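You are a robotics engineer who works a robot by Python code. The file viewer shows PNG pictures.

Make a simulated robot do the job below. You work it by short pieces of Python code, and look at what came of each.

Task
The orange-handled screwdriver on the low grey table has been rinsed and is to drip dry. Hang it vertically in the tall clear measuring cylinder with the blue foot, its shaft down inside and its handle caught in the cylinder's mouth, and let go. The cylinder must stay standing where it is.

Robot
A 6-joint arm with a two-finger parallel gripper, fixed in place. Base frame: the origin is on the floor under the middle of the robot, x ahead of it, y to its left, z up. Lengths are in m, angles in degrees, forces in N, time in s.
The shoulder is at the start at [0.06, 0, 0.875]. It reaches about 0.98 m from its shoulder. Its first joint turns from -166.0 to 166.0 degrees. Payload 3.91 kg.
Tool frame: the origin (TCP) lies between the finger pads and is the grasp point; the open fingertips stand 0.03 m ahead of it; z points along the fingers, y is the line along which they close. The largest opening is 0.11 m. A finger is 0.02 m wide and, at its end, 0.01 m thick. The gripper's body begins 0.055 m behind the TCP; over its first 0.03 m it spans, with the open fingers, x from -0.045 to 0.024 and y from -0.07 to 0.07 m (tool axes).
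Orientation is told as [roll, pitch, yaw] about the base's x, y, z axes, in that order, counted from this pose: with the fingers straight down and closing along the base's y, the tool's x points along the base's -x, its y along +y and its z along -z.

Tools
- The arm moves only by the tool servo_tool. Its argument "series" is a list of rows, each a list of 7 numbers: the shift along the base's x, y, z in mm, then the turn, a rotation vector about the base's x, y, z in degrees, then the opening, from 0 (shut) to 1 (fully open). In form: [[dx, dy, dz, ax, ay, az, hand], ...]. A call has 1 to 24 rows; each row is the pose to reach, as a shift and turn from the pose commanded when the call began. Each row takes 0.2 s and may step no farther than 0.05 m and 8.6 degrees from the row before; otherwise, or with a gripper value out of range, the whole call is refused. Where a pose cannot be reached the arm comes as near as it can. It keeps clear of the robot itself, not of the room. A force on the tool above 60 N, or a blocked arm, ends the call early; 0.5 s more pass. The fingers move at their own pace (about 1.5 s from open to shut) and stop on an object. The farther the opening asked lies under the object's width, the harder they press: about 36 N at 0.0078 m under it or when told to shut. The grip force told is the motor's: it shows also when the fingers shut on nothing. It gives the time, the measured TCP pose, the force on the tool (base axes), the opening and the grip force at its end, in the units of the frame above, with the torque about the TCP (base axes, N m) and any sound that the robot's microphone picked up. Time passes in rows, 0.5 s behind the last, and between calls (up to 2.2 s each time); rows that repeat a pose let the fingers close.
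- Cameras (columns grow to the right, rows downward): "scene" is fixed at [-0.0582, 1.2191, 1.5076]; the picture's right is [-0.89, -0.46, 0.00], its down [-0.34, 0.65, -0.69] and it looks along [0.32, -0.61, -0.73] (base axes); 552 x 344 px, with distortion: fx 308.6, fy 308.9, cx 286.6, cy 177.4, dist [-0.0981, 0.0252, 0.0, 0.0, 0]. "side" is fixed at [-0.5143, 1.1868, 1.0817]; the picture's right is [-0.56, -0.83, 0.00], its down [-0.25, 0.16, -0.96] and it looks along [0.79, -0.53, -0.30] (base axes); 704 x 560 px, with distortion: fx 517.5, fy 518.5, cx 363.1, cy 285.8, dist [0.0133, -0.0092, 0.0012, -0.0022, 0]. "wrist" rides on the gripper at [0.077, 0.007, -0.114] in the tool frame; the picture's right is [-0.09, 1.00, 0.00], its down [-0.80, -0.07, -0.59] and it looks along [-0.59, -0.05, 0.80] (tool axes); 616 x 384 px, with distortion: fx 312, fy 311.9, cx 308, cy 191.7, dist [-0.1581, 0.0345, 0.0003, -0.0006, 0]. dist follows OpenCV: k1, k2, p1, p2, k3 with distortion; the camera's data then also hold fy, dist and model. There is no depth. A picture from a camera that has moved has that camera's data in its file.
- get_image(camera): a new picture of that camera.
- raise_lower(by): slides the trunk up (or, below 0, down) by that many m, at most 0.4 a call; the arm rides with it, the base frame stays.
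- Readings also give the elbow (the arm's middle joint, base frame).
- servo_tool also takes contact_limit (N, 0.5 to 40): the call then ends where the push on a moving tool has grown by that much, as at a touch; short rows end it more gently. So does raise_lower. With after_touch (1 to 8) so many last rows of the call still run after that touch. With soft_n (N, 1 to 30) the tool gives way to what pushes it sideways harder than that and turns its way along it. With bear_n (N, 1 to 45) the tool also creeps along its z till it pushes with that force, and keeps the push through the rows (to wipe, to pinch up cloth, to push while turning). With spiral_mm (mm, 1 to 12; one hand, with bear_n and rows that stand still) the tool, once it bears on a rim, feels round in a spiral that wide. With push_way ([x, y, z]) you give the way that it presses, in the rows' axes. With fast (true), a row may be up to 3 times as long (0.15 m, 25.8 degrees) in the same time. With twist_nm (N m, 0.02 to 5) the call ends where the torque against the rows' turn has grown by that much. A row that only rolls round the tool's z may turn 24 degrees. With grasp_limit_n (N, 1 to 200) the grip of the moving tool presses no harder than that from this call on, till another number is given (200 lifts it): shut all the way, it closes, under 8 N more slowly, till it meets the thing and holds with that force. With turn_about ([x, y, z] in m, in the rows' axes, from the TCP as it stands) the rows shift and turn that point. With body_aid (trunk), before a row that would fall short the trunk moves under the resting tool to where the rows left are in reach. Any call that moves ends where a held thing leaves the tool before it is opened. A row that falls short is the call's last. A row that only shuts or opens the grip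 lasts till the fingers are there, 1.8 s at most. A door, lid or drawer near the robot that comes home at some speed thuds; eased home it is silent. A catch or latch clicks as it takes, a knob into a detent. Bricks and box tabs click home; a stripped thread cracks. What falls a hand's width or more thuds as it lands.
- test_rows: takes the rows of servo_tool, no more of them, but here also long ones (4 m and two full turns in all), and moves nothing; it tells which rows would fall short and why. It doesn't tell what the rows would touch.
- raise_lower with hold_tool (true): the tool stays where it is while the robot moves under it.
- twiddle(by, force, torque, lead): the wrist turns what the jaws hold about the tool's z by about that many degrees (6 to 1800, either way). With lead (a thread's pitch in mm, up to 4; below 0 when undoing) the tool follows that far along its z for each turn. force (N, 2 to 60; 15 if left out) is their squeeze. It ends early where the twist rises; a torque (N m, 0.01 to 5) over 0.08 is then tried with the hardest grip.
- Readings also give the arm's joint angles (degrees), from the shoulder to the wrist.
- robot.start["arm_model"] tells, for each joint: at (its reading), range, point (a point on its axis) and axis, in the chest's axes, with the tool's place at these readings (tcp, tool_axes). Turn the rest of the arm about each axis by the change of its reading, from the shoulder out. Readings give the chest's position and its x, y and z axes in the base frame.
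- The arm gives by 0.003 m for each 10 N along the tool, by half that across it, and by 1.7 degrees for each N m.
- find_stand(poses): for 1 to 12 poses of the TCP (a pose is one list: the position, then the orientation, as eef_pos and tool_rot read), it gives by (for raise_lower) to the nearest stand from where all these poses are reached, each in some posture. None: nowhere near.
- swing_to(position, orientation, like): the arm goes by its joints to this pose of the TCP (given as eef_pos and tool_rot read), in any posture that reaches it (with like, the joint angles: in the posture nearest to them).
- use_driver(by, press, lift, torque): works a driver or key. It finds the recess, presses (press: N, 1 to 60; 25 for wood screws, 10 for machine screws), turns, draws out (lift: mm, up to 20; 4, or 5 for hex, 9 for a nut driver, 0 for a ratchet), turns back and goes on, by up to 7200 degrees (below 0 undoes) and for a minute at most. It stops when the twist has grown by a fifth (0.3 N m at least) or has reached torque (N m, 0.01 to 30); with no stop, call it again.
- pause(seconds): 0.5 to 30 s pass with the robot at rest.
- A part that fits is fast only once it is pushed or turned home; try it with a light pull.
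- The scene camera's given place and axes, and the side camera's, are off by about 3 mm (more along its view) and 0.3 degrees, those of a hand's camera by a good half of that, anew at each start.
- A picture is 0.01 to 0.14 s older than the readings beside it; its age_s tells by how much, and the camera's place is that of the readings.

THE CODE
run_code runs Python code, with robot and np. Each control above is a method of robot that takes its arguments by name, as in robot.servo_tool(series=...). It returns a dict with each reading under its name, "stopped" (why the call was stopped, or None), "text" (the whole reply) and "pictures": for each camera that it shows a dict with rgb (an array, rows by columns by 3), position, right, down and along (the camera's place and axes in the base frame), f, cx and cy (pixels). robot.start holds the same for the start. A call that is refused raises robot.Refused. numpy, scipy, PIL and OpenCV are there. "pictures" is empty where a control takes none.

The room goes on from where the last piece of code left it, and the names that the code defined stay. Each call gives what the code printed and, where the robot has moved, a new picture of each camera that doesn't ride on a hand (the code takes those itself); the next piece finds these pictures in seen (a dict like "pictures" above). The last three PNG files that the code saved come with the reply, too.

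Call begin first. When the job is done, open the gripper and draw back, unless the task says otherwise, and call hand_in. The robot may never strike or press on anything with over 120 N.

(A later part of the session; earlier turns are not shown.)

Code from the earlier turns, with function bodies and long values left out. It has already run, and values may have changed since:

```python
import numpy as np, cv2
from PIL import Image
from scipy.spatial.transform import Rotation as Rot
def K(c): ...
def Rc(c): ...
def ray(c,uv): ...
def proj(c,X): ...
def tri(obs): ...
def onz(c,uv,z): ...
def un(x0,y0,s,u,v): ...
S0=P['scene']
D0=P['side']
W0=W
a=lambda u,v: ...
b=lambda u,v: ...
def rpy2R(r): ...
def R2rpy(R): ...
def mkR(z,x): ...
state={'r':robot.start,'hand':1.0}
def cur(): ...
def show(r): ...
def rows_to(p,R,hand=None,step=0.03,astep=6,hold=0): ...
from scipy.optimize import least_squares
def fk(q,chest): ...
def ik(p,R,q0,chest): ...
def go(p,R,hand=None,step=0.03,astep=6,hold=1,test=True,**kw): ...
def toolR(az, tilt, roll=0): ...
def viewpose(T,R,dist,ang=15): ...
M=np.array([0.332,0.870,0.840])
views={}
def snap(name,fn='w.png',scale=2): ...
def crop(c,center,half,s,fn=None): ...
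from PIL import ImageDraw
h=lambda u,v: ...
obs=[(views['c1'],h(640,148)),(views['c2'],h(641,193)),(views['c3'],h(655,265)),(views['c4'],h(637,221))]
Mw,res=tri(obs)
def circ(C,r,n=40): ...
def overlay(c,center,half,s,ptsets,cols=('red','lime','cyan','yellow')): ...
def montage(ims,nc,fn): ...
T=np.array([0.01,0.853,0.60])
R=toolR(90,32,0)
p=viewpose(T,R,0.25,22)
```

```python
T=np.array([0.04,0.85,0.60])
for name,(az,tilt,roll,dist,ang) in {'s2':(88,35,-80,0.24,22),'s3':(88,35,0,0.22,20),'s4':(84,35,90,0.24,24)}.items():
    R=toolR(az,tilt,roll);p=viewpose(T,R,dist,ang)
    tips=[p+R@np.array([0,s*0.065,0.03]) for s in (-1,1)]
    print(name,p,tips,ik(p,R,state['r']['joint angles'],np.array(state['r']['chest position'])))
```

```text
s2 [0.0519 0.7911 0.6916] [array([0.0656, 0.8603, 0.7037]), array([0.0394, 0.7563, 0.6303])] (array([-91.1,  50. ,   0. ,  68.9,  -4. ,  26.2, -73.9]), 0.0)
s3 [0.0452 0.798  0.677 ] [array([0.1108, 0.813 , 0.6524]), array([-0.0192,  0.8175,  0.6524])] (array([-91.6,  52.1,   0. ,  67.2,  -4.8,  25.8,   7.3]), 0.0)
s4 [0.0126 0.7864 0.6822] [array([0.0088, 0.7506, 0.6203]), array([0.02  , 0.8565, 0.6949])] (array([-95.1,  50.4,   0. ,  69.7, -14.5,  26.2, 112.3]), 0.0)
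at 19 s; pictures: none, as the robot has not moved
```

```python
for name,(az,tilt,roll,dist,ang) in {'s2':(88,35,-80,0.25,14),'s3':(88,35,0,0.22,14),'s4':(84,33,90,0.25,16)}.items():
    R=toolR(az,tilt,roll);p=viewpose(T,R,dist,ang)
    go(p,R,hand=0.6,hold=2)
    snap(name,name+'.png')
```

```text
TEST: every row is in reach
{'t': 22.1, 'stopped': None, 'eef_pos': [0.0249, 0.7863, 0.7116], 'tool_rot': [-34.4, -5.6, 169.7], 'contact_force': [-0.9, 0.2, -0.4], 'ft_torque': [0.01, 0.03, 0.01], 'gripper_width': 0.0659, 'gripper_force': 0.0, 'joint angles': [-93.4, 48.4, 0.0, 68.9, -6.7, 28.3, -69.7], 'chest position': [0.0004, 0.0009, 0.7767]}
TEST: every row is in reach
{'t': 25.6, 'stopped': None, 'eef_pos': [0.0441, 0.8119, 0.6944], 'tool_rot': [0.0, -34.9, 88.0], 'contact_force': [1.0, 0.5, 0.4], 'ft_torque': [0.02, 0.01, -0.04], 'gripper_width': 0.0659, 'gripper_force': 0.0, 'joint angles': [-91.6, 53.3, 0.0, 61.8, -4.2, 30.0, 6.6], 'chest position': [0.0004, 0.0009, 0.7767]}
TEST: every row is in reach
{'t': 29.3, 'stopped': None, 'eef_pos': [0.0397, 0.7734, 0.703], 'tool_rot': [33.3, -0.1, -6.1], 'contact_force': [-0.3, 0.1, 0.3], 'ft_torque': [-0.02, 0.01, -0.02], 'gripper_width': 0.0659, 'gripper_force': 0.1, 'joint angles': [-92.7, 47.7, 0.0, 71.1, -10.1, 28.7, 106.2], 'chest position': [0.0004, 0.0009, 0.7767]}
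at 29 s; pictures: scene, side, s2.png, s3.png, s4.png
```

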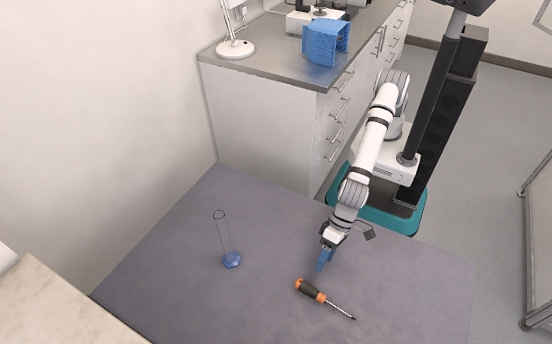

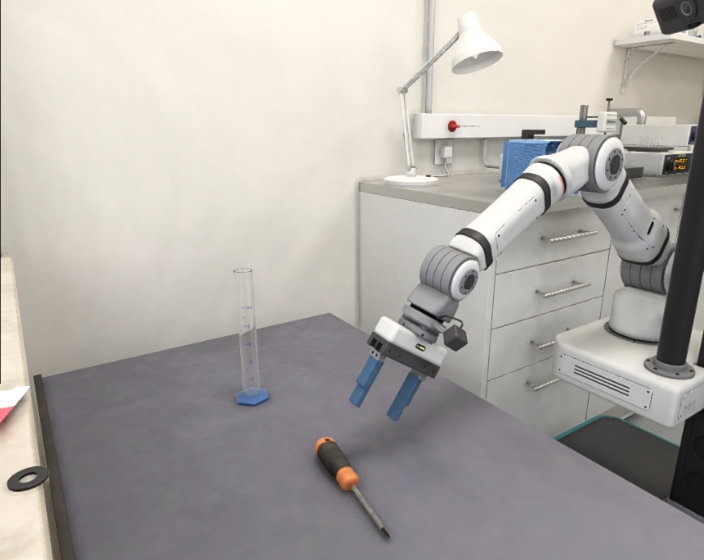

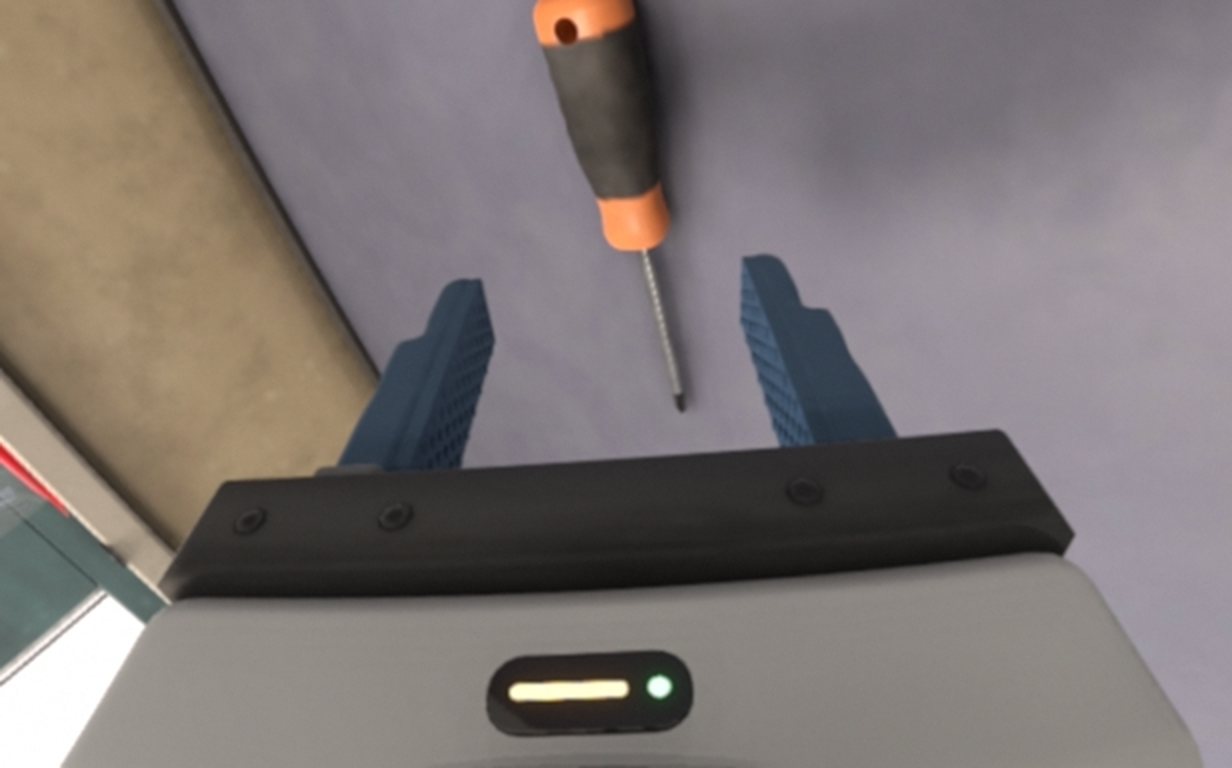

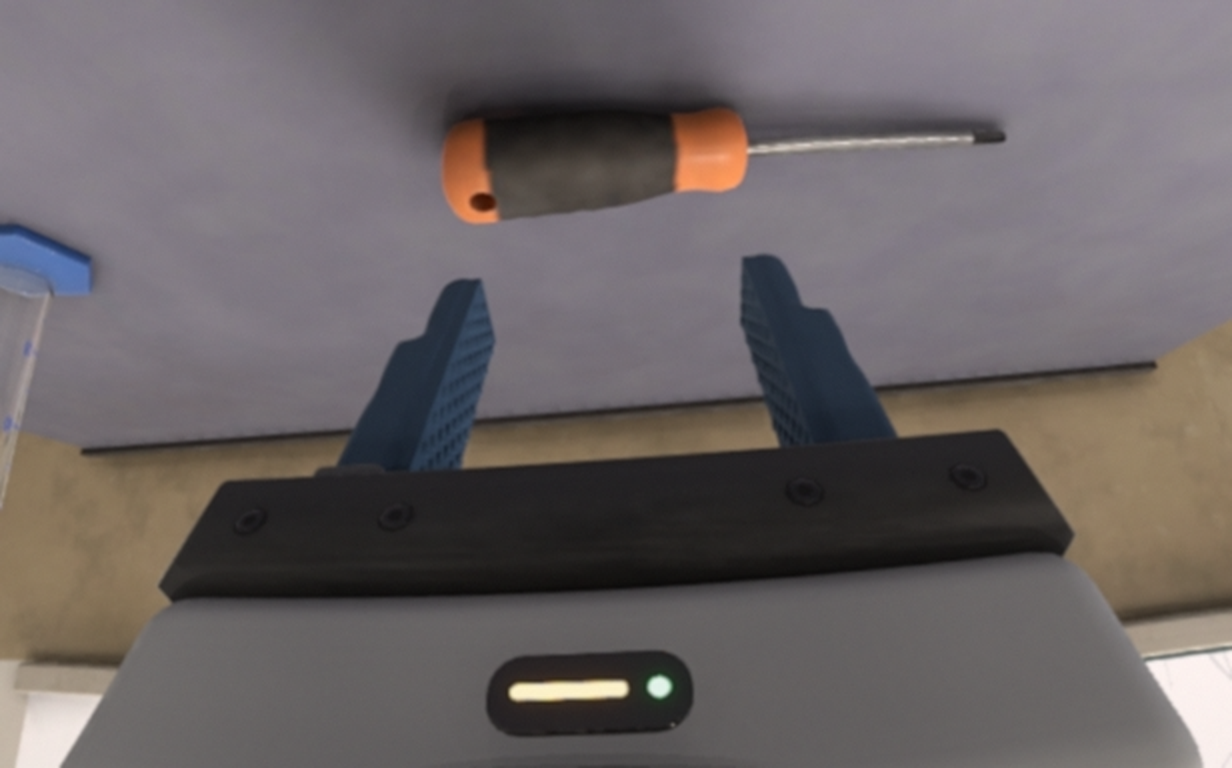

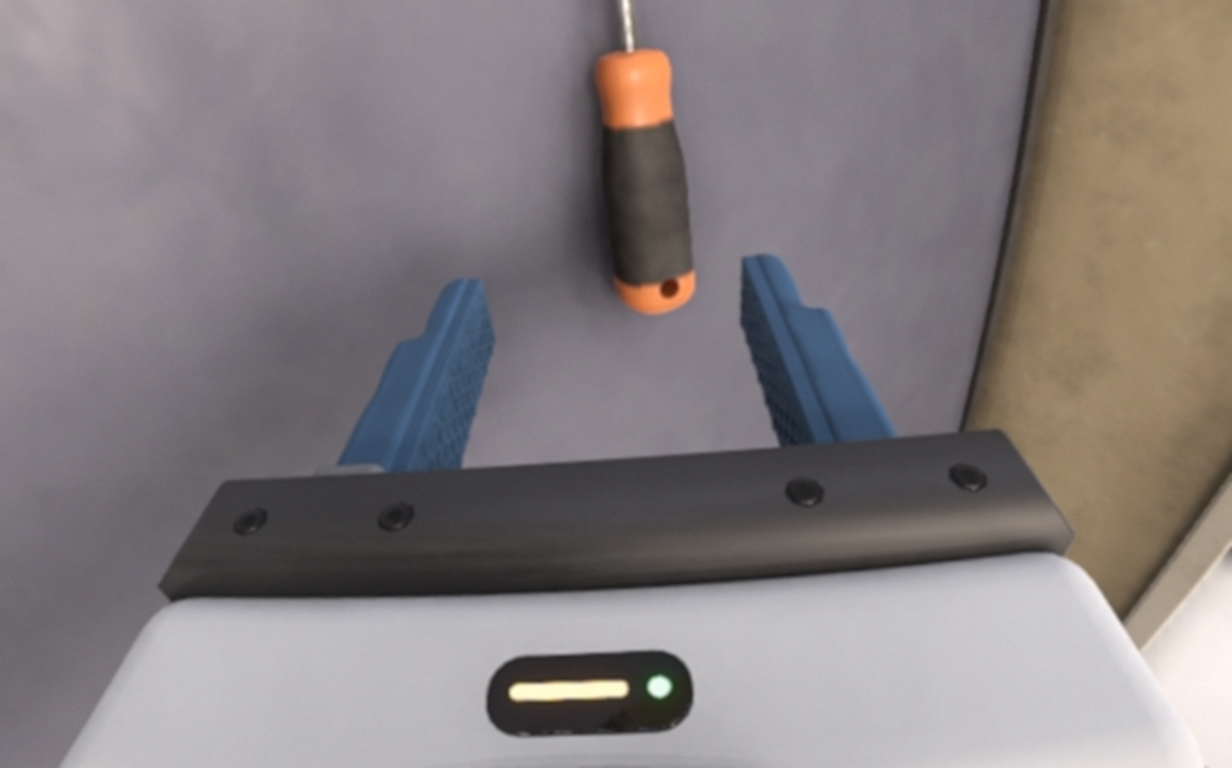

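```python
views['S0']=S0;views['D0']=D0;W0['tool']=(np.array(robot.start['eef_pos']),rpy2R(robot.start['tool_rot']));views['W0']=W0
OBS={'hole':{'s1':h(430,287),'s2':h(566,31),'s3':h(482,202),'s4':h(669,288),'c4':h(1113,352),'S0':a(723,607),'D0':b(590,759)},
'tip':{'s1':h(893,227),'s2':h(682,411),'s3':h(1005,135),'c4':h(1160,520),'S0':a(1055,837),'D0':b(835,1150)},
'black':{'s1':h(864,229),'s2':h(678,394),'s3':h(973,136),'S0':a(1030,824),'D0':b(812,1115)},
'neck':{'s1':h(659,241),'s3':h(748,149),'s4':h(629,52),'D0':b(690,943)},
'mouth':{'c1':un(290,46,8,235,226) if False else h(640,147.5),'c2':h(640,192),'c3':h(655,265),'c4':h(637,221),'S0':a(236,206),'D0':b(254,81)},
'strip':{'c1':h(448,156),'c3':h(443,157),'c2':h(640,236),'s1':h(63,482),'s3':h(82,452)},
'foot':{'c2':h(328,36),'W0':h(1076,41),'S0':a(303,465),'D0':b(288,568)},
'corner':{'W0':h(715,331),'c2':h(38,643),'S0':(218,162),'D0':b(598,251)}}
FING=[((0.01,-0.05515,0.03),h(401,288)),((-0.01,-0.05515,0.03),h(418,347)),((0.01,0.05515,0.03),h(827,251)),((-0.01,0.05515,0.03),h(822,316)),
((0.01,-0.033,0.03),h(481,279)),((-0.01,-0.033,0.03),h(495,342)),((0.01,0.033,0.03),h(743,257)),((-0.01,0.033,0.03),h(741,320))]
def corr(c,e):
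    d=dict(c);Rm=Rc(c);d['position']=np.array(c['position'])+Rm.T@e[:3]
    Rn=Rot.from_rotvec(e[3:]).as_matrix()@Rm;d['right'],d['down'],d['along']=Rn;return d
def which(k): return 1 if k.startswith('S') else 2 if k.startswith('D') else 0
names=list(OBS)
X0=np.array([tri([(views[k],uv) for k,uv in OBS[n].items()])[0] for n in names])
def resid(x,wf=1.0,verbose=False):
    E=x[:18].reshape(3,6);X=x[18:].reshape(-1,3);out=[]
    for n,Xn in zip(names,X):
        for k,uv in OBS[n].items():
            r=proj(corr(views[k],E[which(k)]),Xn)[0]-uv;out+=list(r/0.6)
            if verbose: print(n,k,r.round(1),end='; ')
    c=views['s4'];p,R=c['tool']
    for Xt,uv in FING:
        r=proj(corr(c,E[0]),p+R@np.array(Xt))[0]-uv;out+=list(r*wf/1.5)
        if verbose: print('F',r.round(1),end='; ')
    out+=list(E[0]/[.0017,.0017,.003,.003,.003,.003])+list(E[1]/[.003,.003,.006,.005,.005,.005])+list(E[2]/[.003,.003,.006,.005,.005,.005])
    return np.array(out)
for wf in (0,1):
    s=least_squares(resid,np.r_[np.zeros(18),X0.ravel()],args=(wf,),loss='soft_l1',x_scale=0.001)
    E=s.x[:18].reshape(3,6);print('\n',E[:,:3]*1000,np.degrees(E[:,3:]));PT=dict(zip(names,s.x[18:].reshape(-1,3)));print(PT);resid(s.x,wf,True)
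```

```text
[[-0.2512 -1.8028 -2.8698]
 [ 1.6969  2.2738 -3.5857]
 [ 0.6236 -1.5553 -1.3304]] [[-0.0437 -0.0499 -0.1144]
 [ 0.0873 -0.0605  0.0877]
 [ 0.0502 -0.2146 -0.0566]]
{'hole': array([0.0872, 0.8453, 0.6233]), 'tip': array([-0.1013,  0.868 ,  0.597 ]), 'black': array([-0.0878,  0.8662,  0.5986]), 'neck': array([-0.0006,  0.8573,  0.6038]), 'mouth': array([0.3261, 0.8703, 0.8409]), 'strip': array([0.6467, 1.1897, 0.5986]), 'foot': array([0.3262, 0.872 , 0.6056]), 'corner': array([0.6462, 0.5108, 0.5897])}
hole s1 [0.2 0.3]; hole s2 [-0.5 -0.7]; hole s3 [ 2.2 -0.2]; hole s4 [-0.7  0.3]; hole c4 [0.  0.1]; hole S0 [0.3 0.1]; hole D0 [-0.1 -0.1]; tip s1 [-1.7 -0.3]; tip s2 [ 0.3 -0.6]; tip s3 [1.5 0.6]; tip c4 [-0.1  0.3]; tip S0 [-0.2  0.3]; tip D0 [0.1 0. ]; black s1 [-1.4 -0.1]; black s2 [ 0.  -0.9]; black s3 [2.3 0.9]; black S0 [-0.1 -0.4]; black D0 [0.6 0.4]; neck s1 [-1.3  0.2]; neck s3 [ 0.2 -0.4]; neck s4 [-0.1 -1. ]; neck D0 [-0.5 -0.9]; mouth c1 [0.4 0.5]; mouth c2 [-0.3  2.5]; mouth c3 [ 0.2 -2. ]; mouth c4 [-0.3  0.1]; mouth S0 [0.1 0.1]; mouth D0 [0.  0.3]; strip c1 [-0.1  0.1]; strip c3 [ 0.8 -0.1]; strip c2 [-0.4  1.5]; strip s1 [ 0.1 -0. ]; strip s3 [0.1 0. ]; foot c2 [-0.1  0.1]; foot W0 [-0.3 -0.3]; foot S0 [0.4 0.4]; foot D0 [-0.9 -0.5]; corner W0 [ 0.2 -0.1]; corner c2 [0.1 0. ]; corner S0 [-0.5 -1. ]; corner D0 [0.7 0.5]; F [-3. -1.]; F [-1.6  0.8]; F [-5.3  0.5]; F [-6.   1.5]; F [-2.7 -0.5]; F [-2.1  0.2]; F [-6.2  0.2]; F [-5.6  2.3]; 
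 [[-1.134  -1.5998 -2.5687]
 [ 1.8099  1.8026 -3.4121]
 [ 1.1272 -2.054  -0.7316]] [[-0.0725 -0.1606 -0.1732]
 [ 0.089  -0.0559  0.0721]
 [ 0.0635 -0.1983 -0.1021]]
{'hole': array([0.0873, 0.8451, 0.6237]), 'tip': array([-0.1011,  0.8678,  0.5975]), 'black': array([-0.0875,  0.8661,  0.599 ]), 'neck': array([-0.0002,  0.8568,  0.6042]), 'mouth': array([0.3263, 0.8697, 0.8414]), 'strip': array([0.6475, 1.1917, 0.5974]), 'foot': array([0.3261, 0.8718, 0.6065]), 'corner': array([0.6462, 0.5117, 0.5894])}
hole s1 [0.3 0.4]; hole s2 [-0.  -1.1]; hole s3 [ 2.6 -0.2]; hole s4 [-0.1  0.5]; hole c4 [ 0.  -0.1]; hole S0 [0.3 0.2]; hole D0 [-0. -0.]; tip s1 [-1.4 -0.2]; tip s2 [ 0.6 -0.5]; tip s3 [1.9 0.6]; tip c4 [-0.2  0.1]; tip S0 [-0.1  0.3]; tip D0 [0.1 0. ]; black s1 [-1.3 -0. ]; black s2 [ 0.2 -1. ]; black s3 [2.5 0.9]; black S0 [-0.1 -0.3]; black D0 [0.5 0.4]; neck s1 [-1.4  0. ]; neck s3 [ 0.4 -0.7]; neck s4 [ 0.2 -0.5]; neck D0 [-0.4 -1.1]; mouth c1 [0.4 0.5]; mouth c2 [0.1 3.1]; mouth c3 [ 0.3 -1.7]; mouth c4 [-0.  -0.2]; mouth S0 [0.2 0. ]; mouth D0 [0.1 0.2]; strip c1 [-0.2  0.2]; strip c3 [ 0.8 -0.1]; strip c2 [-0.5  1.2]; strip s1 [0.2 0. ]; strip s3 [0.1 0. ]; foot c2 [-0.  0.]; foot W0 [-0.5 -0.3]; foot S0 [0.4 0.5]; foot D0 [-0.9 -0.6]; corner W0 [ 0.3 -0.2]; corner c2 [0.1 0.2]; corner S0 [-0.6 -0.7]; corner D0 [0.5 0.7]; F [-2.3 -1.3]; F [-0.9  0.7]; F [-4.2  0.1]; F [-5.   1.2]; F [-1.8 -0.8]; F [-1.3  0. ]; F [-5.  -0.2]; F [-4.6  1.9];
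at 29 s; pictures: none, as the robot has not moved
```

```python
def C(k): return corr(views[k],E[which(k)])
u=PT['neck']-PT['tip'];print(np.linalg.norm(u));u/=np.linalg.norm(u);print(u)
from scipy.ndimage import map_coordinates
def unwrap(c,N,u,srange=(-0.11,0.115),rr=0.028,res=0.0002):
    v=np.array(c['position'])-N;w=np.cross(u,v);w/=np.linalg.norm(w)
    ss=np.arange(*srange,res);ts=np.arange(-rr,rr,res)
    X=N+ss[None,:,None]*u+ts[:,None,None]*w
    uv=proj(c,X.reshape(-1,3)).reshape(len(ts),len(ss),2).astype(np.float32)
    img=cv2.remap(c['rgb'],uv[...,0],uv[...,1],cv2.INTER_CUBIC)
    im=Image.fromarray(img);d=ImageDraw.Draw(im)
    for s_ in np.arange(-0.1,0.111,0.01):
        x=(s_-srange[0])/res
        for t_ in np.arange(-0.02,0.021,0.005):
            y=(t_+rr)/res;d.ellipse((x-1,y-1,x+1,y+1),fill='lime' if abs(t_)>1e-6 and abs(s_)>1e-6 else 'red')
    return im
montage([unwrap(C(k),PT['neck'],u) for k in ('s1','s2','s3','s4')],1,'a.png')
```

```text
0.10171368429392166
[ 0.9919 -0.1083  0.066 ]
at 29 s; pictures: a.png
```

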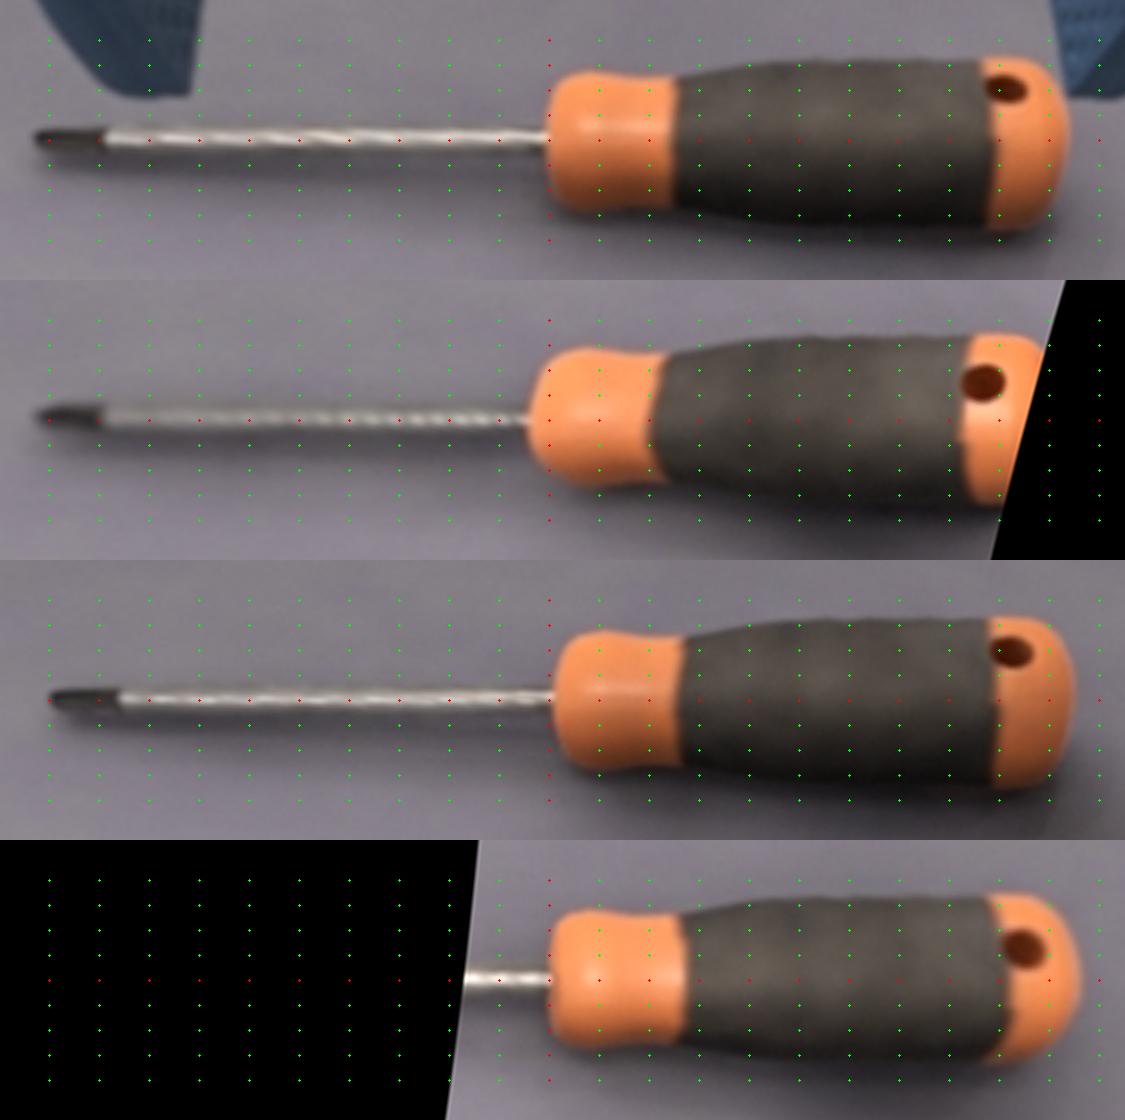

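```python
N=PT['neck'].copy();G=N+0.06*u;print(G)
axh=-np.array([u[0],u[1],0]);axh/=np.linalg.norm(axh);nrm=np.array([axh[1],-axh[0],0])
ch=np.array(state['r']['chest position']);q=state['r']['joint angles']
for phi in (0,7):
  for th in [18,20,22,24,26,28,30]:
    z=nrm*np.sin(np.radians(th))+np.array([0,0,-np.cos(np.radians(th))])
    R=mkR(z,axh);R=R@Rot.from_euler('y',phi,degrees=True).as_matrix();p=G-0.023*R[:,2]
    print(phi,th,ik(p,R,q,ch),robot.test_rows(series=rows_to(p,R))['text'][:250])
```

```text
[0.0593 0.8503 0.6082]
0 18 (array([-90.6,  81.2,   0. ,  11.2,  -2.3,  68.5,  97.3]), 4.78) would fall short: row 4 (row 4: the arm is stretched; short by 0.009 m and 1.0 degrees; no clear posture reaches the last pose from here; it does with the tool turned by [23.0, 18.0, 6.0] degrees about the base axes; with body_aid the robot looks for
0 20 (array([-90.7,  79.7,   0. ,  14.5,  -2.6,  66. ,  97.6]), 0.0) every row is in reach
0 22 (array([-90.8,  73.6,   0. ,  27.6,  -3.1,  57. ,  98.2]), 0.0) every row is in reach
0 24 (array([-90.8,  70.6,   0. ,  34.1,  -3.7,  51.5,  98.7]), 0.0) every row is in reach
0 26 (array([-90.9,  68.5,   0. ,  39. ,  -4.3,  46.7,  99.4]), 0.0) every row is in reach
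0 28 (array([-91. ,  66.8,   0. ,  43.2,  -5. ,  42.4, 100.1]), 0.0) every row is in reach
0 30 (array([-91. ,  65.3,   0. ,  46.8,  -5.9,  38.3, 100.9]), 0.0) every row is in reach
7 18 (array([-88.6,  81.2,   0. ,  11.2,   5.9,  68.3,  92.5]), 3.21) would fall short: row 4 (row 4: the arm is stretched; short by 0.007 m and 1.0 degrees; no clear posture reaches the last pose from here; it does with the tool turned by [23.0, 19.0, 4.0] degrees about the base axes; with body_aid the robot looks for
7 20 (array([-88.6,  76.7,   0. ,  20.8,   6. ,  62.1,  91.8]), 0.0) every row is in reach
7 22 (array([-88.7,  72.6,   0. ,  29.9,   6.3,  55.2,  91. ]), 0.0) every row is in reach
7 24 (array([-88.7,  70. ,   0. ,  35.7,   6.5,  50. ,  90.4]), 0.0) every row is in reach
7 26 (array([-88.8,  67.9,   0. ,  40.4,   6.7,  45.4,  89.8]), 0.0) every row is in reach
7 28 (array([-88.8,  66.3,   0. ,  44.4,   7. ,  41.1,  89.2]), 0.0) every row is in reach
7 30 (array([-88.9,  64.9,   0. ,  47.8,   7.4,  37. ,  88.5]), 0.0) every row is in reach
at 29 s; pictures: scene, side
```

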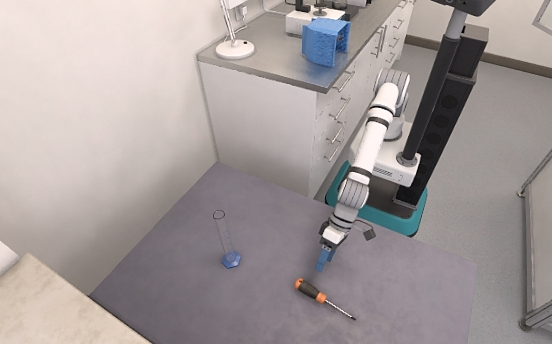

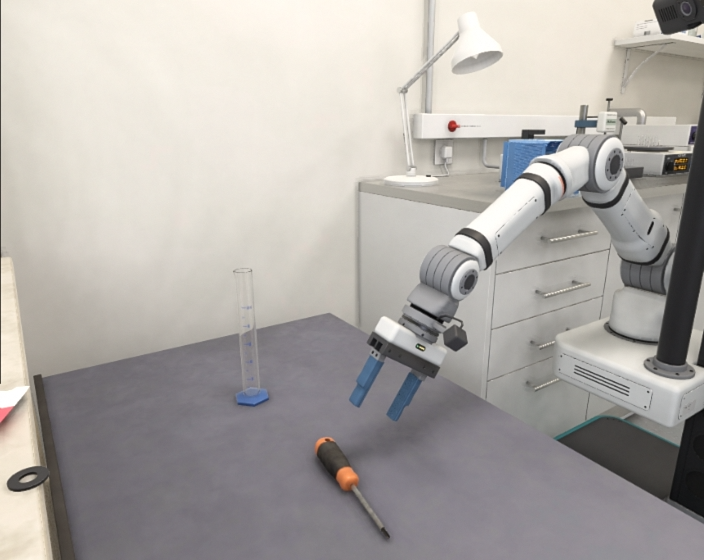

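```python
th=23
z=nrm*np.sin(np.radians(th))+np.array([0,0,-np.cos(np.radians(th))])
xg=-u; z=z-xg*(z@xg); Rg=mkR(z,xg); print(R2rpy(Rg))
pre=G-(0.03+0.03)*Rg[:,2]
go(pre,Rg,hand=0.046/0.11,step=0.015,hold=3)
def intool(X,pose=None):
    p,R=pose or cur();return (np.array(X)-p)@R
print('G in tool',intool(G))
snap('g0');c=C('g0')
montage([overlay(c,(308,150),(150,110),4,[np.array([N+s_*u for s_ in np.arange(-0.1,0.105,0.01)])])],1,'w.png')
```

```text
[23.045  -3.7841 -6.2305]
TEST: every row is in reach
{'t': 31.1, 'stopped': None, 'eef_pos': [0.0538, 0.8282, 0.664], 'tool_rot': [22.8, -3.9, -6.1], 'contact_force': [-0.3, 0.4, -0.3], 'ft_torque': [0.04, 0.0, 0.01], 'gripper_width': 0.0459, 'gripper_force': 0.0, 'joint angles': [-92.0, 66.9, 0.0, 36.1, -8.0, 55.1, 100.7], 'chest position': [0.0004, 0.0009, 0.7767]}
G in tool [ 0.0006 -0.0009  0.0603]
at 31 s; pictures: scene, side, w.png
```

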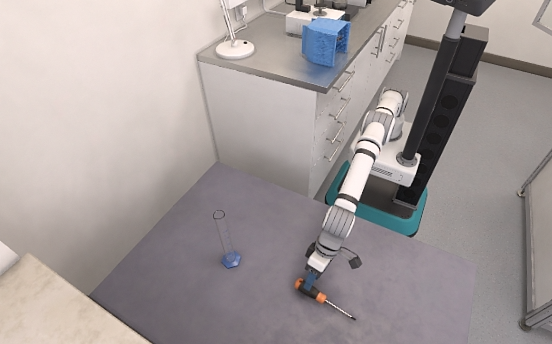

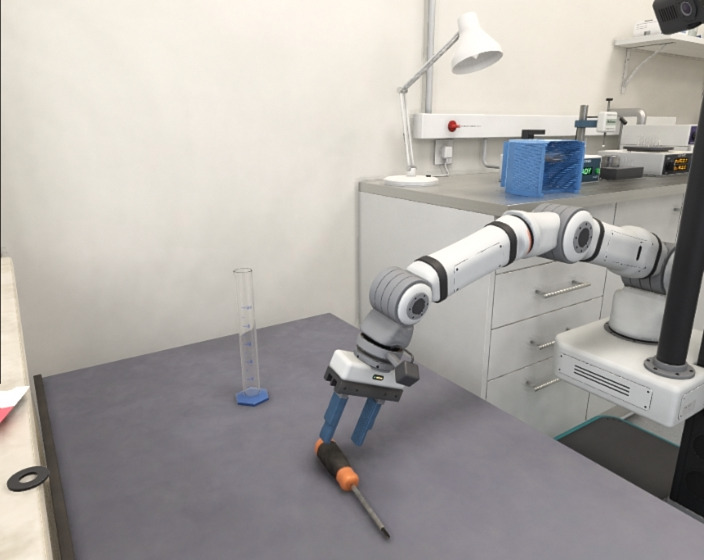

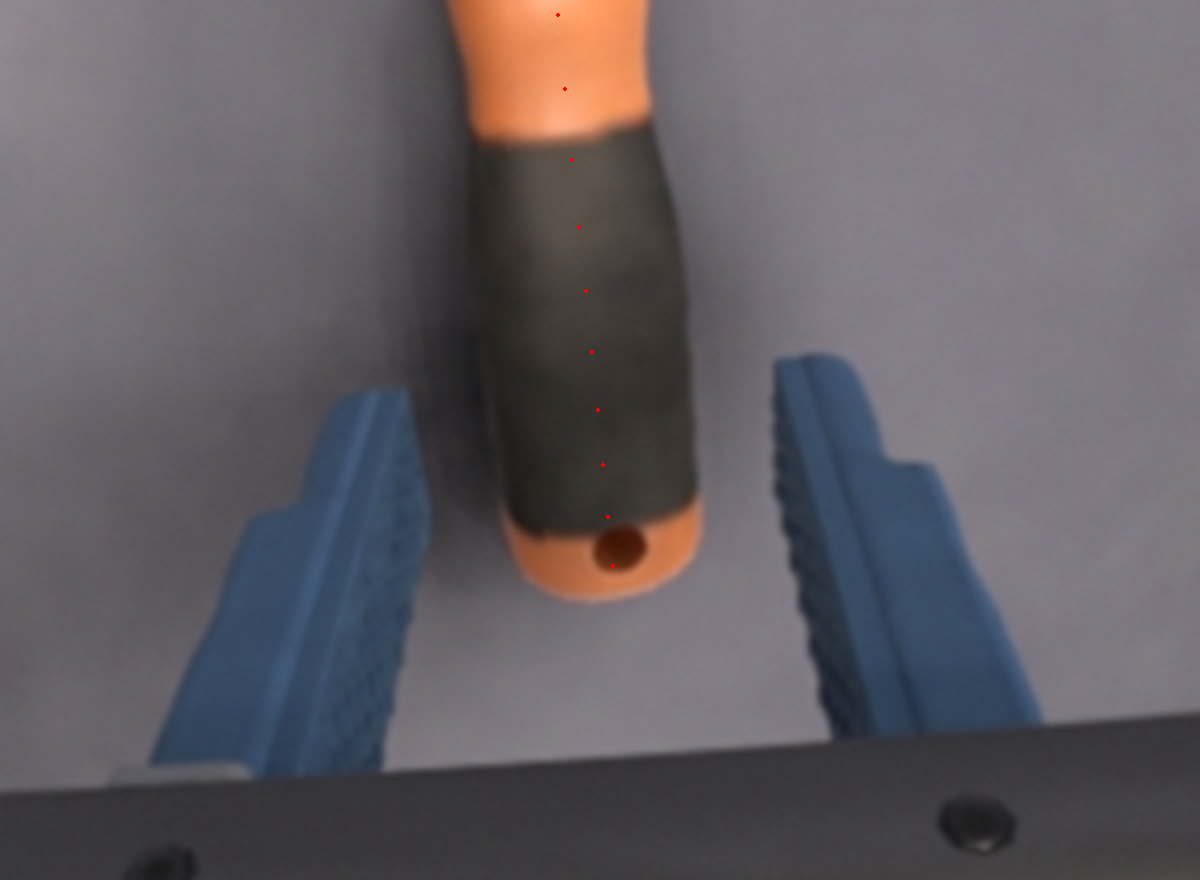

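```python
go(G-0.040*Rg[:,2]-0.0005*Rg[:,1],Rg,hand=0.041/0.11,step=0.008,hold=2,test=False)
print('G in tool',intool(G))
go(G-0.0225*Rg[:,2]-0.0005*Rg[:,1],Rg,step=0.0015,hold=2,contact_limit=3,test=False)
print('G in tool',intool(G))
snap('g1');c=C('g1')
montage([overlay(c,(308,150),(150,110),4,[np.array([N+s_*u for s_ in np.arange(-0.1,0.105,0.01)])])],1,'w.png')
crop(robot.get_image(camera='side')['pictures']['side'],(345,460),(70,60),7,'a.png')
```

```text
{'t': 32.2, 'stopped': None, 'eef_pos': [0.0567, 0.8347, 0.6441], 'tool_rot': [23.1, -3.5, -6.1], 'contact_force': [-0.2, -0.4, 0.1], 'ft_torque': [0.01, 0.02, 0.02], 'gripper_width': 0.0407, 'gripper_force': 0.2, 'joint angles': [-91.8, 69.6, 0.0, 33.9, -7.7, 54.2, 100.5], 'chest position': [0.0004, 0.0009, 0.7767]}
G in tool [0.0012 0.0004 0.0392]
{'t': 34.8, 'stopped': "stopped in row 11: the force on the tool changed by as much as was asked; the commanded pose now lies on the row's line, as far along as the tool got", 'eef_pos': [0.0572, 0.8402, 0.6327], 'tool_rot': [23.1, -3.5, -6.1], 'contact_force': [0.2, -1.2, 0.0], 'ft_torque': [0.02, 0.01, -0.01], 'gripper_width': 0.0406, 'gripper_force': 0.0, 'joint angles': [-91.7, 72.2, 0.0, 30.3, -7.6, 55.2, 100.3], 'chest position': [0.0005, 0.0009, 0.7767]}
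G in tool [ 0.0004 -0.0002  0.0266]
at 35 s; pictures: scene, side, w.png, a.png
```

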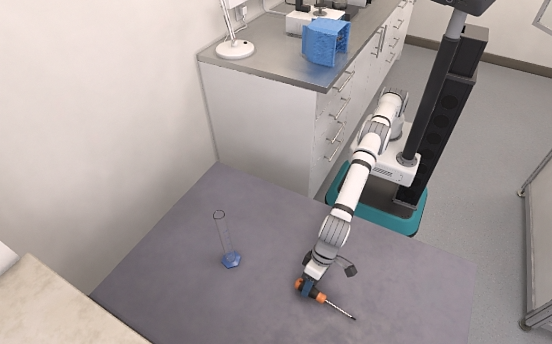

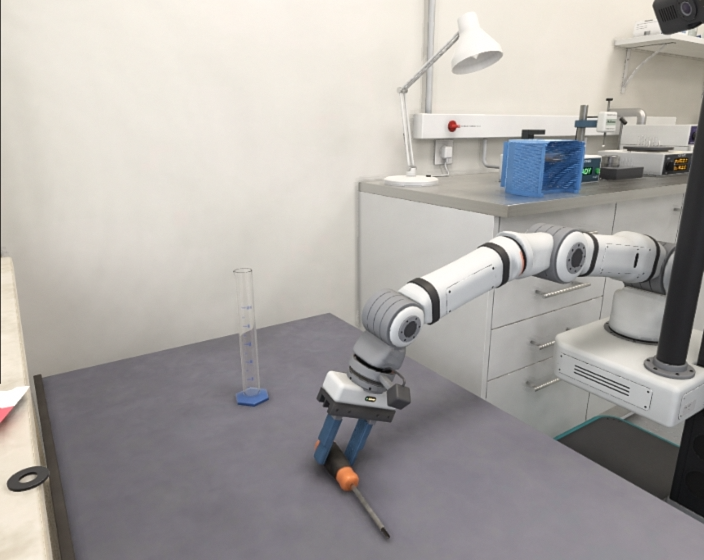

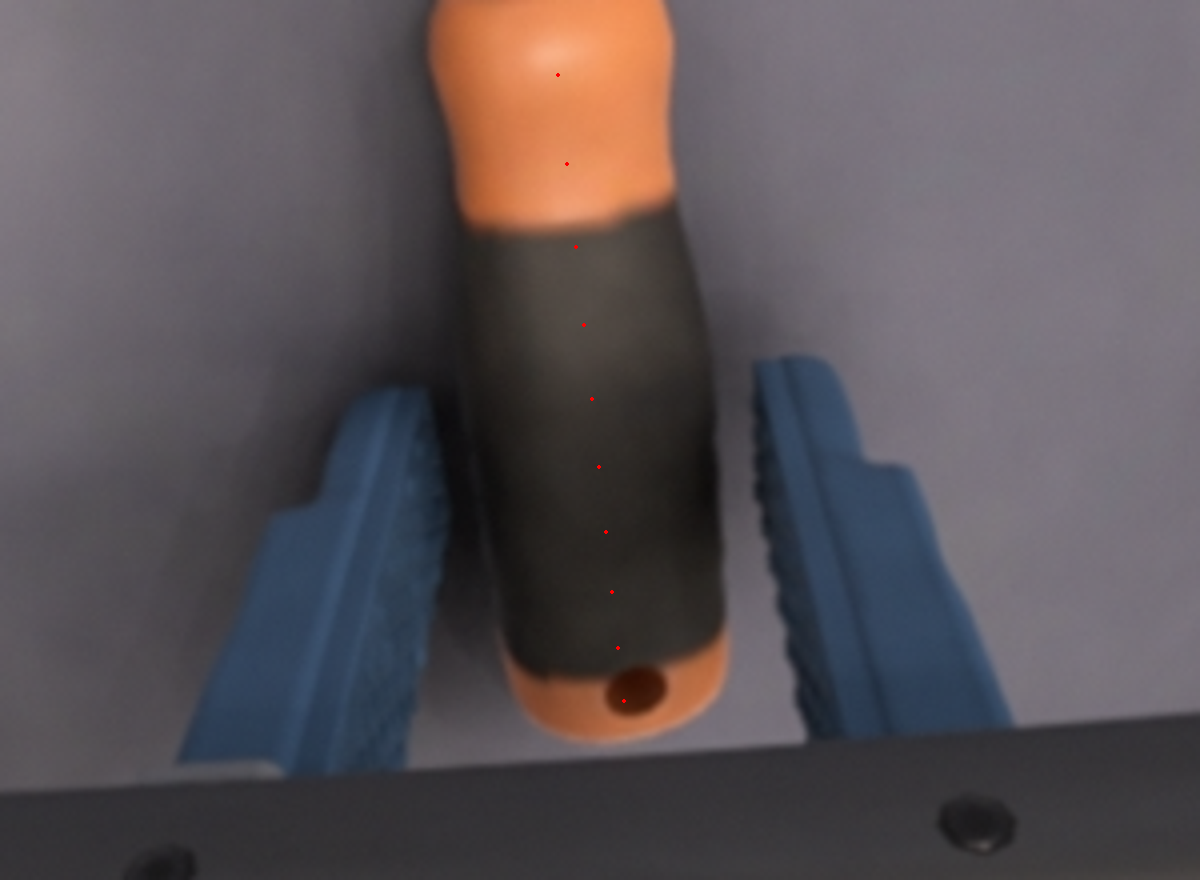

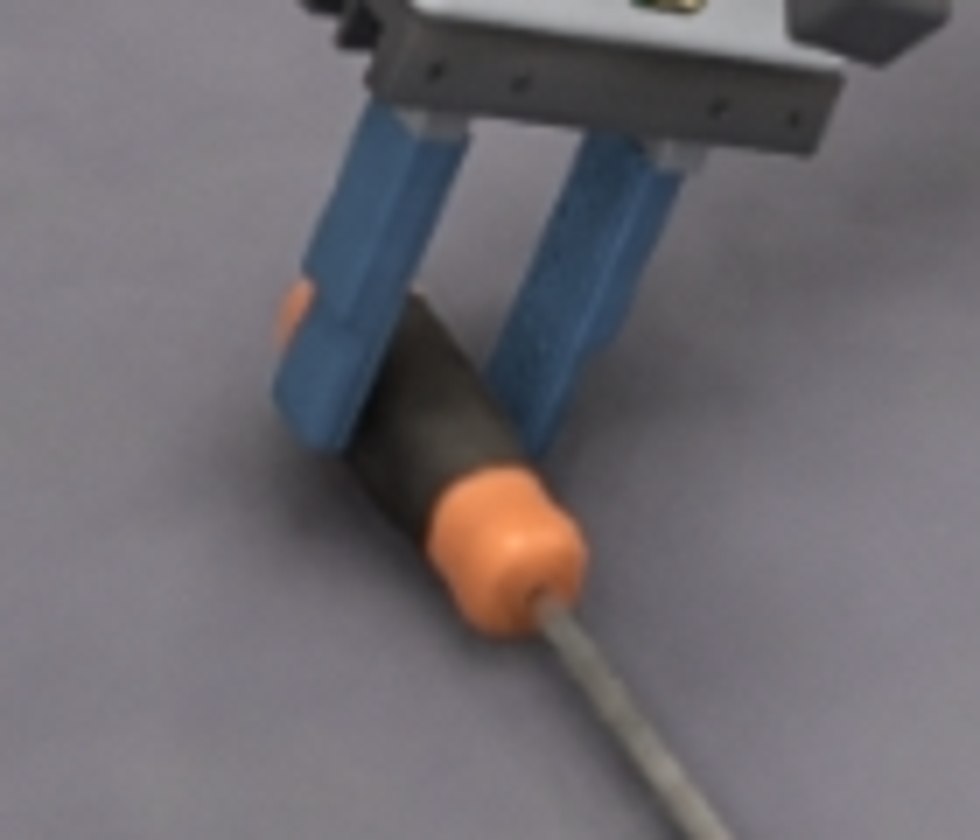

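```python
state['hand']=0.0355/0.11
show(robot.servo_tool(series=[[0,0,0,0,0,0,state['hand']]]*3))
d=Rg[:,2]
show(robot.servo_tool(series=[[*map(float,d*k*0.6),0,0,0,state['hand']] for k in range(1,6)]+[[*map(float,d*3),0,0,0,state['hand']]],contact_limit=2.5))
print('G in tool',intool(G))
state['hand']=0.0
show(robot.servo_tool(series=[[0,0,0,0,0,0,0]]*4,grasp_limit_n=18))
print('G in tool',intool(G))
snap('g2');c=C('g2')
montage([overlay(c,(308,150),(150,110),4,[np.array([N+s_*u for s_ in np.arange(-0.1,0.105,0.01)])])],1,'w.png')
```

```text
{'t': 35.8, 'stopped': None, 'eef_pos': [0.0569, 0.8401, 0.6324], 'tool_rot': [23.3, -3.9, -6.0], 'contact_force': [-0.1, 0.3, 0.7], 'ft_torque': [0.05, 0.01, 0.02], 'gripper_width': 0.0357, 'gripper_force': 0.1, 'joint angles': [-91.9, 71.9, 0.0, 31.1, -8.3, 54.6, 100.7], 'chest position': [0.0005, 0.0009, 0.7767]}
{'t': 37.5, 'stopped': "stopped in row 6: the force on the tool changed by as much as was asked; the commanded pose now lies on the row's line, as far along as the tool got", 'eef_pos': [0.0563, 0.8404, 0.6305], 'tool_rot': [23.3, -4.0, -6.2], 'contact_force': [0.3, -0.9, 0.6], 'ft_torque': [-0.01, 0.01, 0.0], 'gripper_width': 0.0357, 'gripper_force': 0.2, 'joint angles': [-91.9, 72.0, 0.0, 30.9, -8.2, 54.7, 100.7], 'chest position': [0.0004, 0.0009, 0.7767]}
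G in tool [-0.0004  0.0004  0.0246]
{'t': 38.6, 'stopped': None, 'eef_pos': [0.0563, 0.8403, 0.6305], 'tool_rot': [23.3, -3.9, -6.3], 'contact_force': [0.0, -0.3, 0.0], 'ft_torque': [0.0, 0.02, 0.0], 'gripper_width': 0.0335, 'gripper_force': 16.6, 'joint angles': [-91.9, 72.1, 0.0, 30.8, -8.2, 54.7, 100.7], 'chest position': [0.0005, 0.0009, 0.7767]}
G in tool [-0.0004  0.0005  0.0246]
at 39 s; pictures: scene, side, w.png
```

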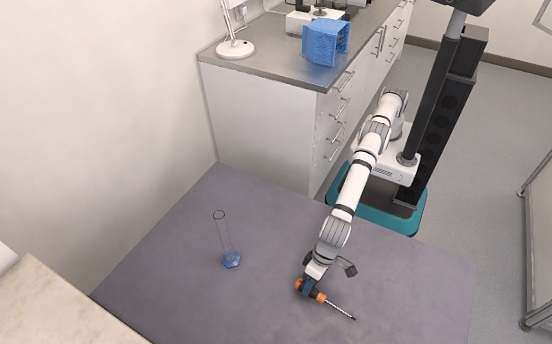

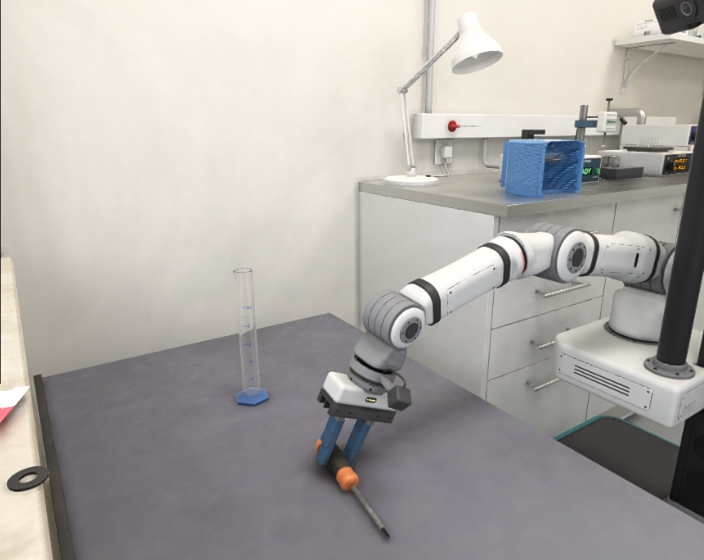

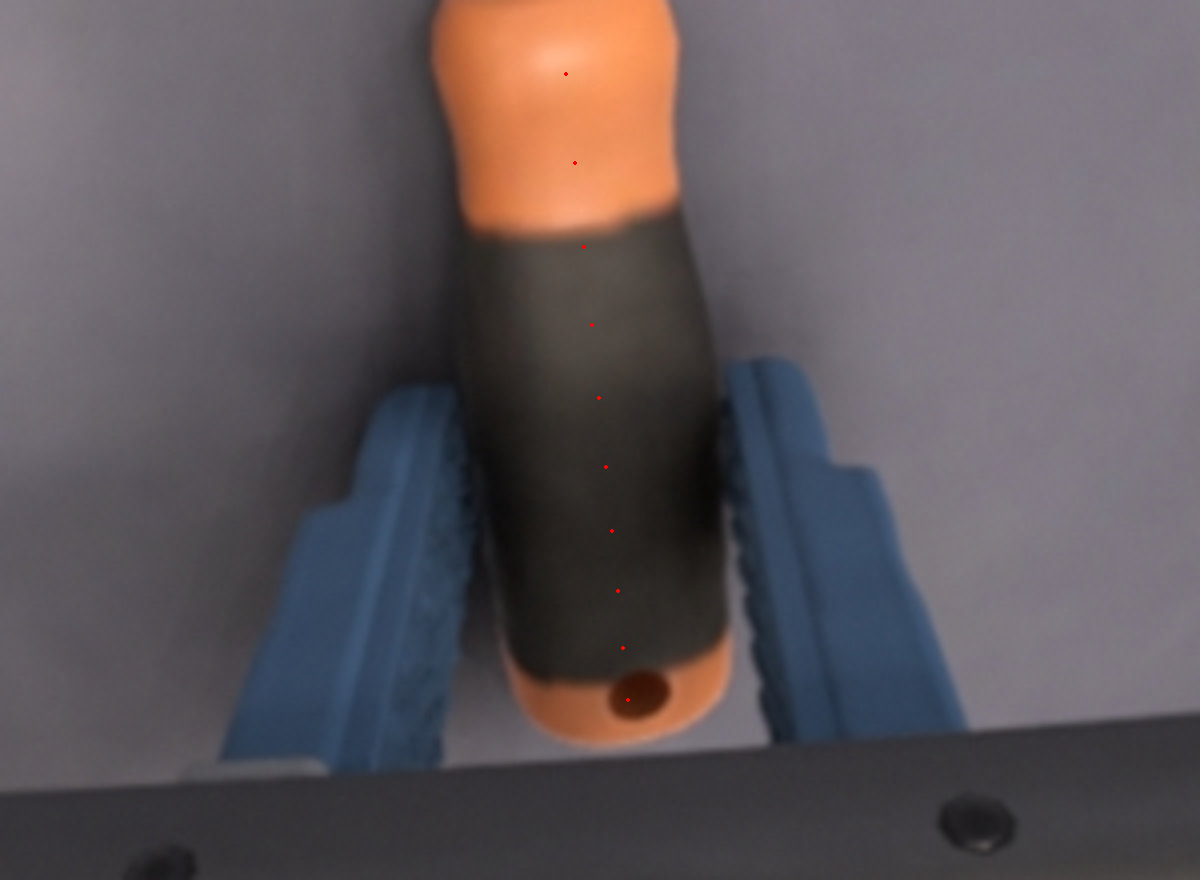

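```python
pg,Rgm=cur();Gt=intool(G)
f0=robot.pause(seconds=2);print(f0['contact_force'],f0['ft_torque'])
show(robot.servo_tool(series=[[0,-0.5*k,2*k,0,0,0,0] for k in range(1,6)]+[[0,-2.5,10,0,0,0,0]]*2))
f1=robot.pause(seconds=2);print(f1['contact_force'],f1['ft_torque'])
snap('g3')
montage([crop(views[k],(308,120),(100,120),3)[0] for k in ('g2','g3')],2,'w.png')
```

```text
[0.1, -0.5, 0.7] [-0.02, -0.02, 0.02]
{'t': 42.1, 'stopped': None, 'eef_pos': [0.0566, 0.8387, 0.6417], 'tool_rot': [23.3, -4.1, -6.2], 'contact_force': [0.1, 0.0, -0.6], 'ft_torque': [0.0, -0.02, 0.0], 'gripper_width': 0.0335, 'gripper_force': 16.0, 'joint angles': [-91.9, 70.4, 0.0, 32.6, -8.3, 54.7, 100.7], 'chest position': [0.0005, 0.001, 0.7767]}
[0.1, 0.2, -1.4] [0.01, 0.01, -0.05]
at 44 s; pictures: scene, side, w.png
```

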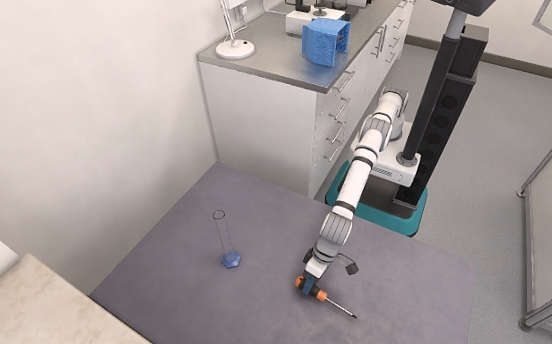

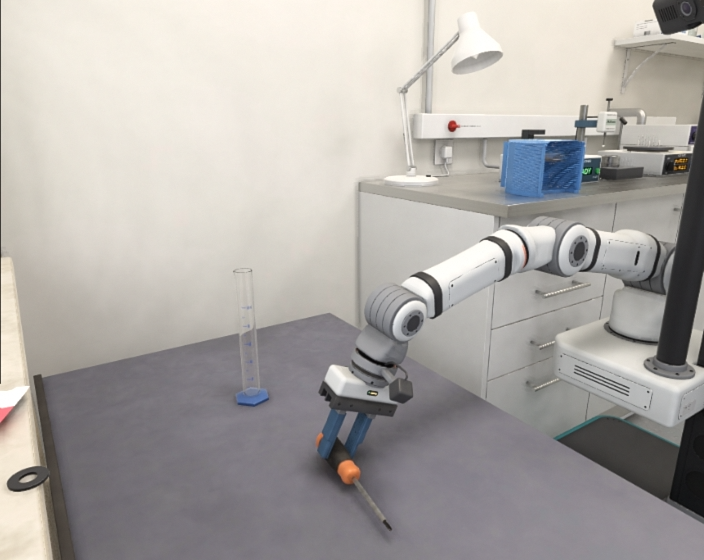

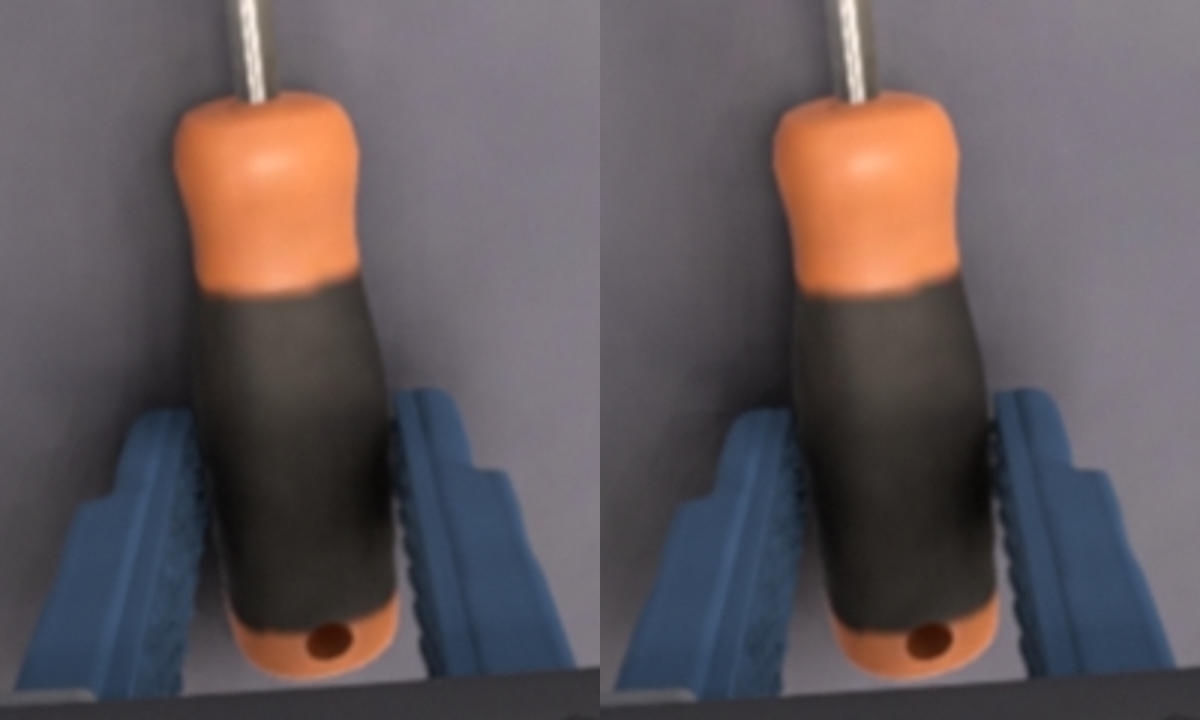

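```python
Ru=mkR([0,0,-1]-xg*(xg@[0,0,-1]),xg);print(R2rpy(Ru))
G2=G+np.array([0,-0.13,0])
go(G2+[0,0,0.012]-Ru@Gt,Ru,step=0.012,astep=3,hold=2)
go(G2+[0,0,-0.004]-Ru@Gt,Ru,step=0.001,hold=1,contact_limit=2.5,test=False)
p,R=cur();print('G now',p+R@Gt)
f1=robot.pause(seconds=2);print(f1['contact_force'],f1['ft_torque'])
snap('g4')
montage([crop(views[k],(308,120),(100,120),3)[0] for k in ('g2','g4')],2,'w.png')
```

```text
[-0.     -3.7841 -6.2305]
TEST: every row is in reach
{'t': 46.6, 'stopped': None, 'eef_pos': [0.0578, 0.7185, 0.6436], 'tool_rot': [0.0, -3.7, -6.0], 'contact_force': [0.1, -0.6, -0.3], 'ft_torque': [0.0, -0.06, 0.02], 'gripper_width': 0.0335, 'gripper_force': 16.4, 'joint angles': [-91.2, 58.8, 0.0, 53.2, -3.9, 68.4, 98.8], 'chest position': [0.0005, 0.001, 0.7767]}
{'t': 49.9, 'stopped': "stopped in row 14: the force on the tool changed by as much as was asked; the commanded pose now lies on the row's line, as far along as the tool got", 'eef_pos': [0.0571, 0.7202, 0.6333], 'tool_rot': [0.1, -3.7, -6.6], 'contact_force': [-0.3, -0.9, 0.9], 'ft_torque': [-0.03, -0.03, 0.0], 'gripper_width': 0.0335, 'gripper_force': 16.3, 'joint angles': [-91.3, 60.0, 0.0, 52.5, -4.0, 67.9, 99.5], 'chest position': [0.0005, 0.0009, 0.7767]}
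G now [0.0592 0.7205 0.6087]
[0.9, -0.1, 0.3] [0.02, -0.03, 0.01]
at 52 s; pictures: scene, side, w.png
```

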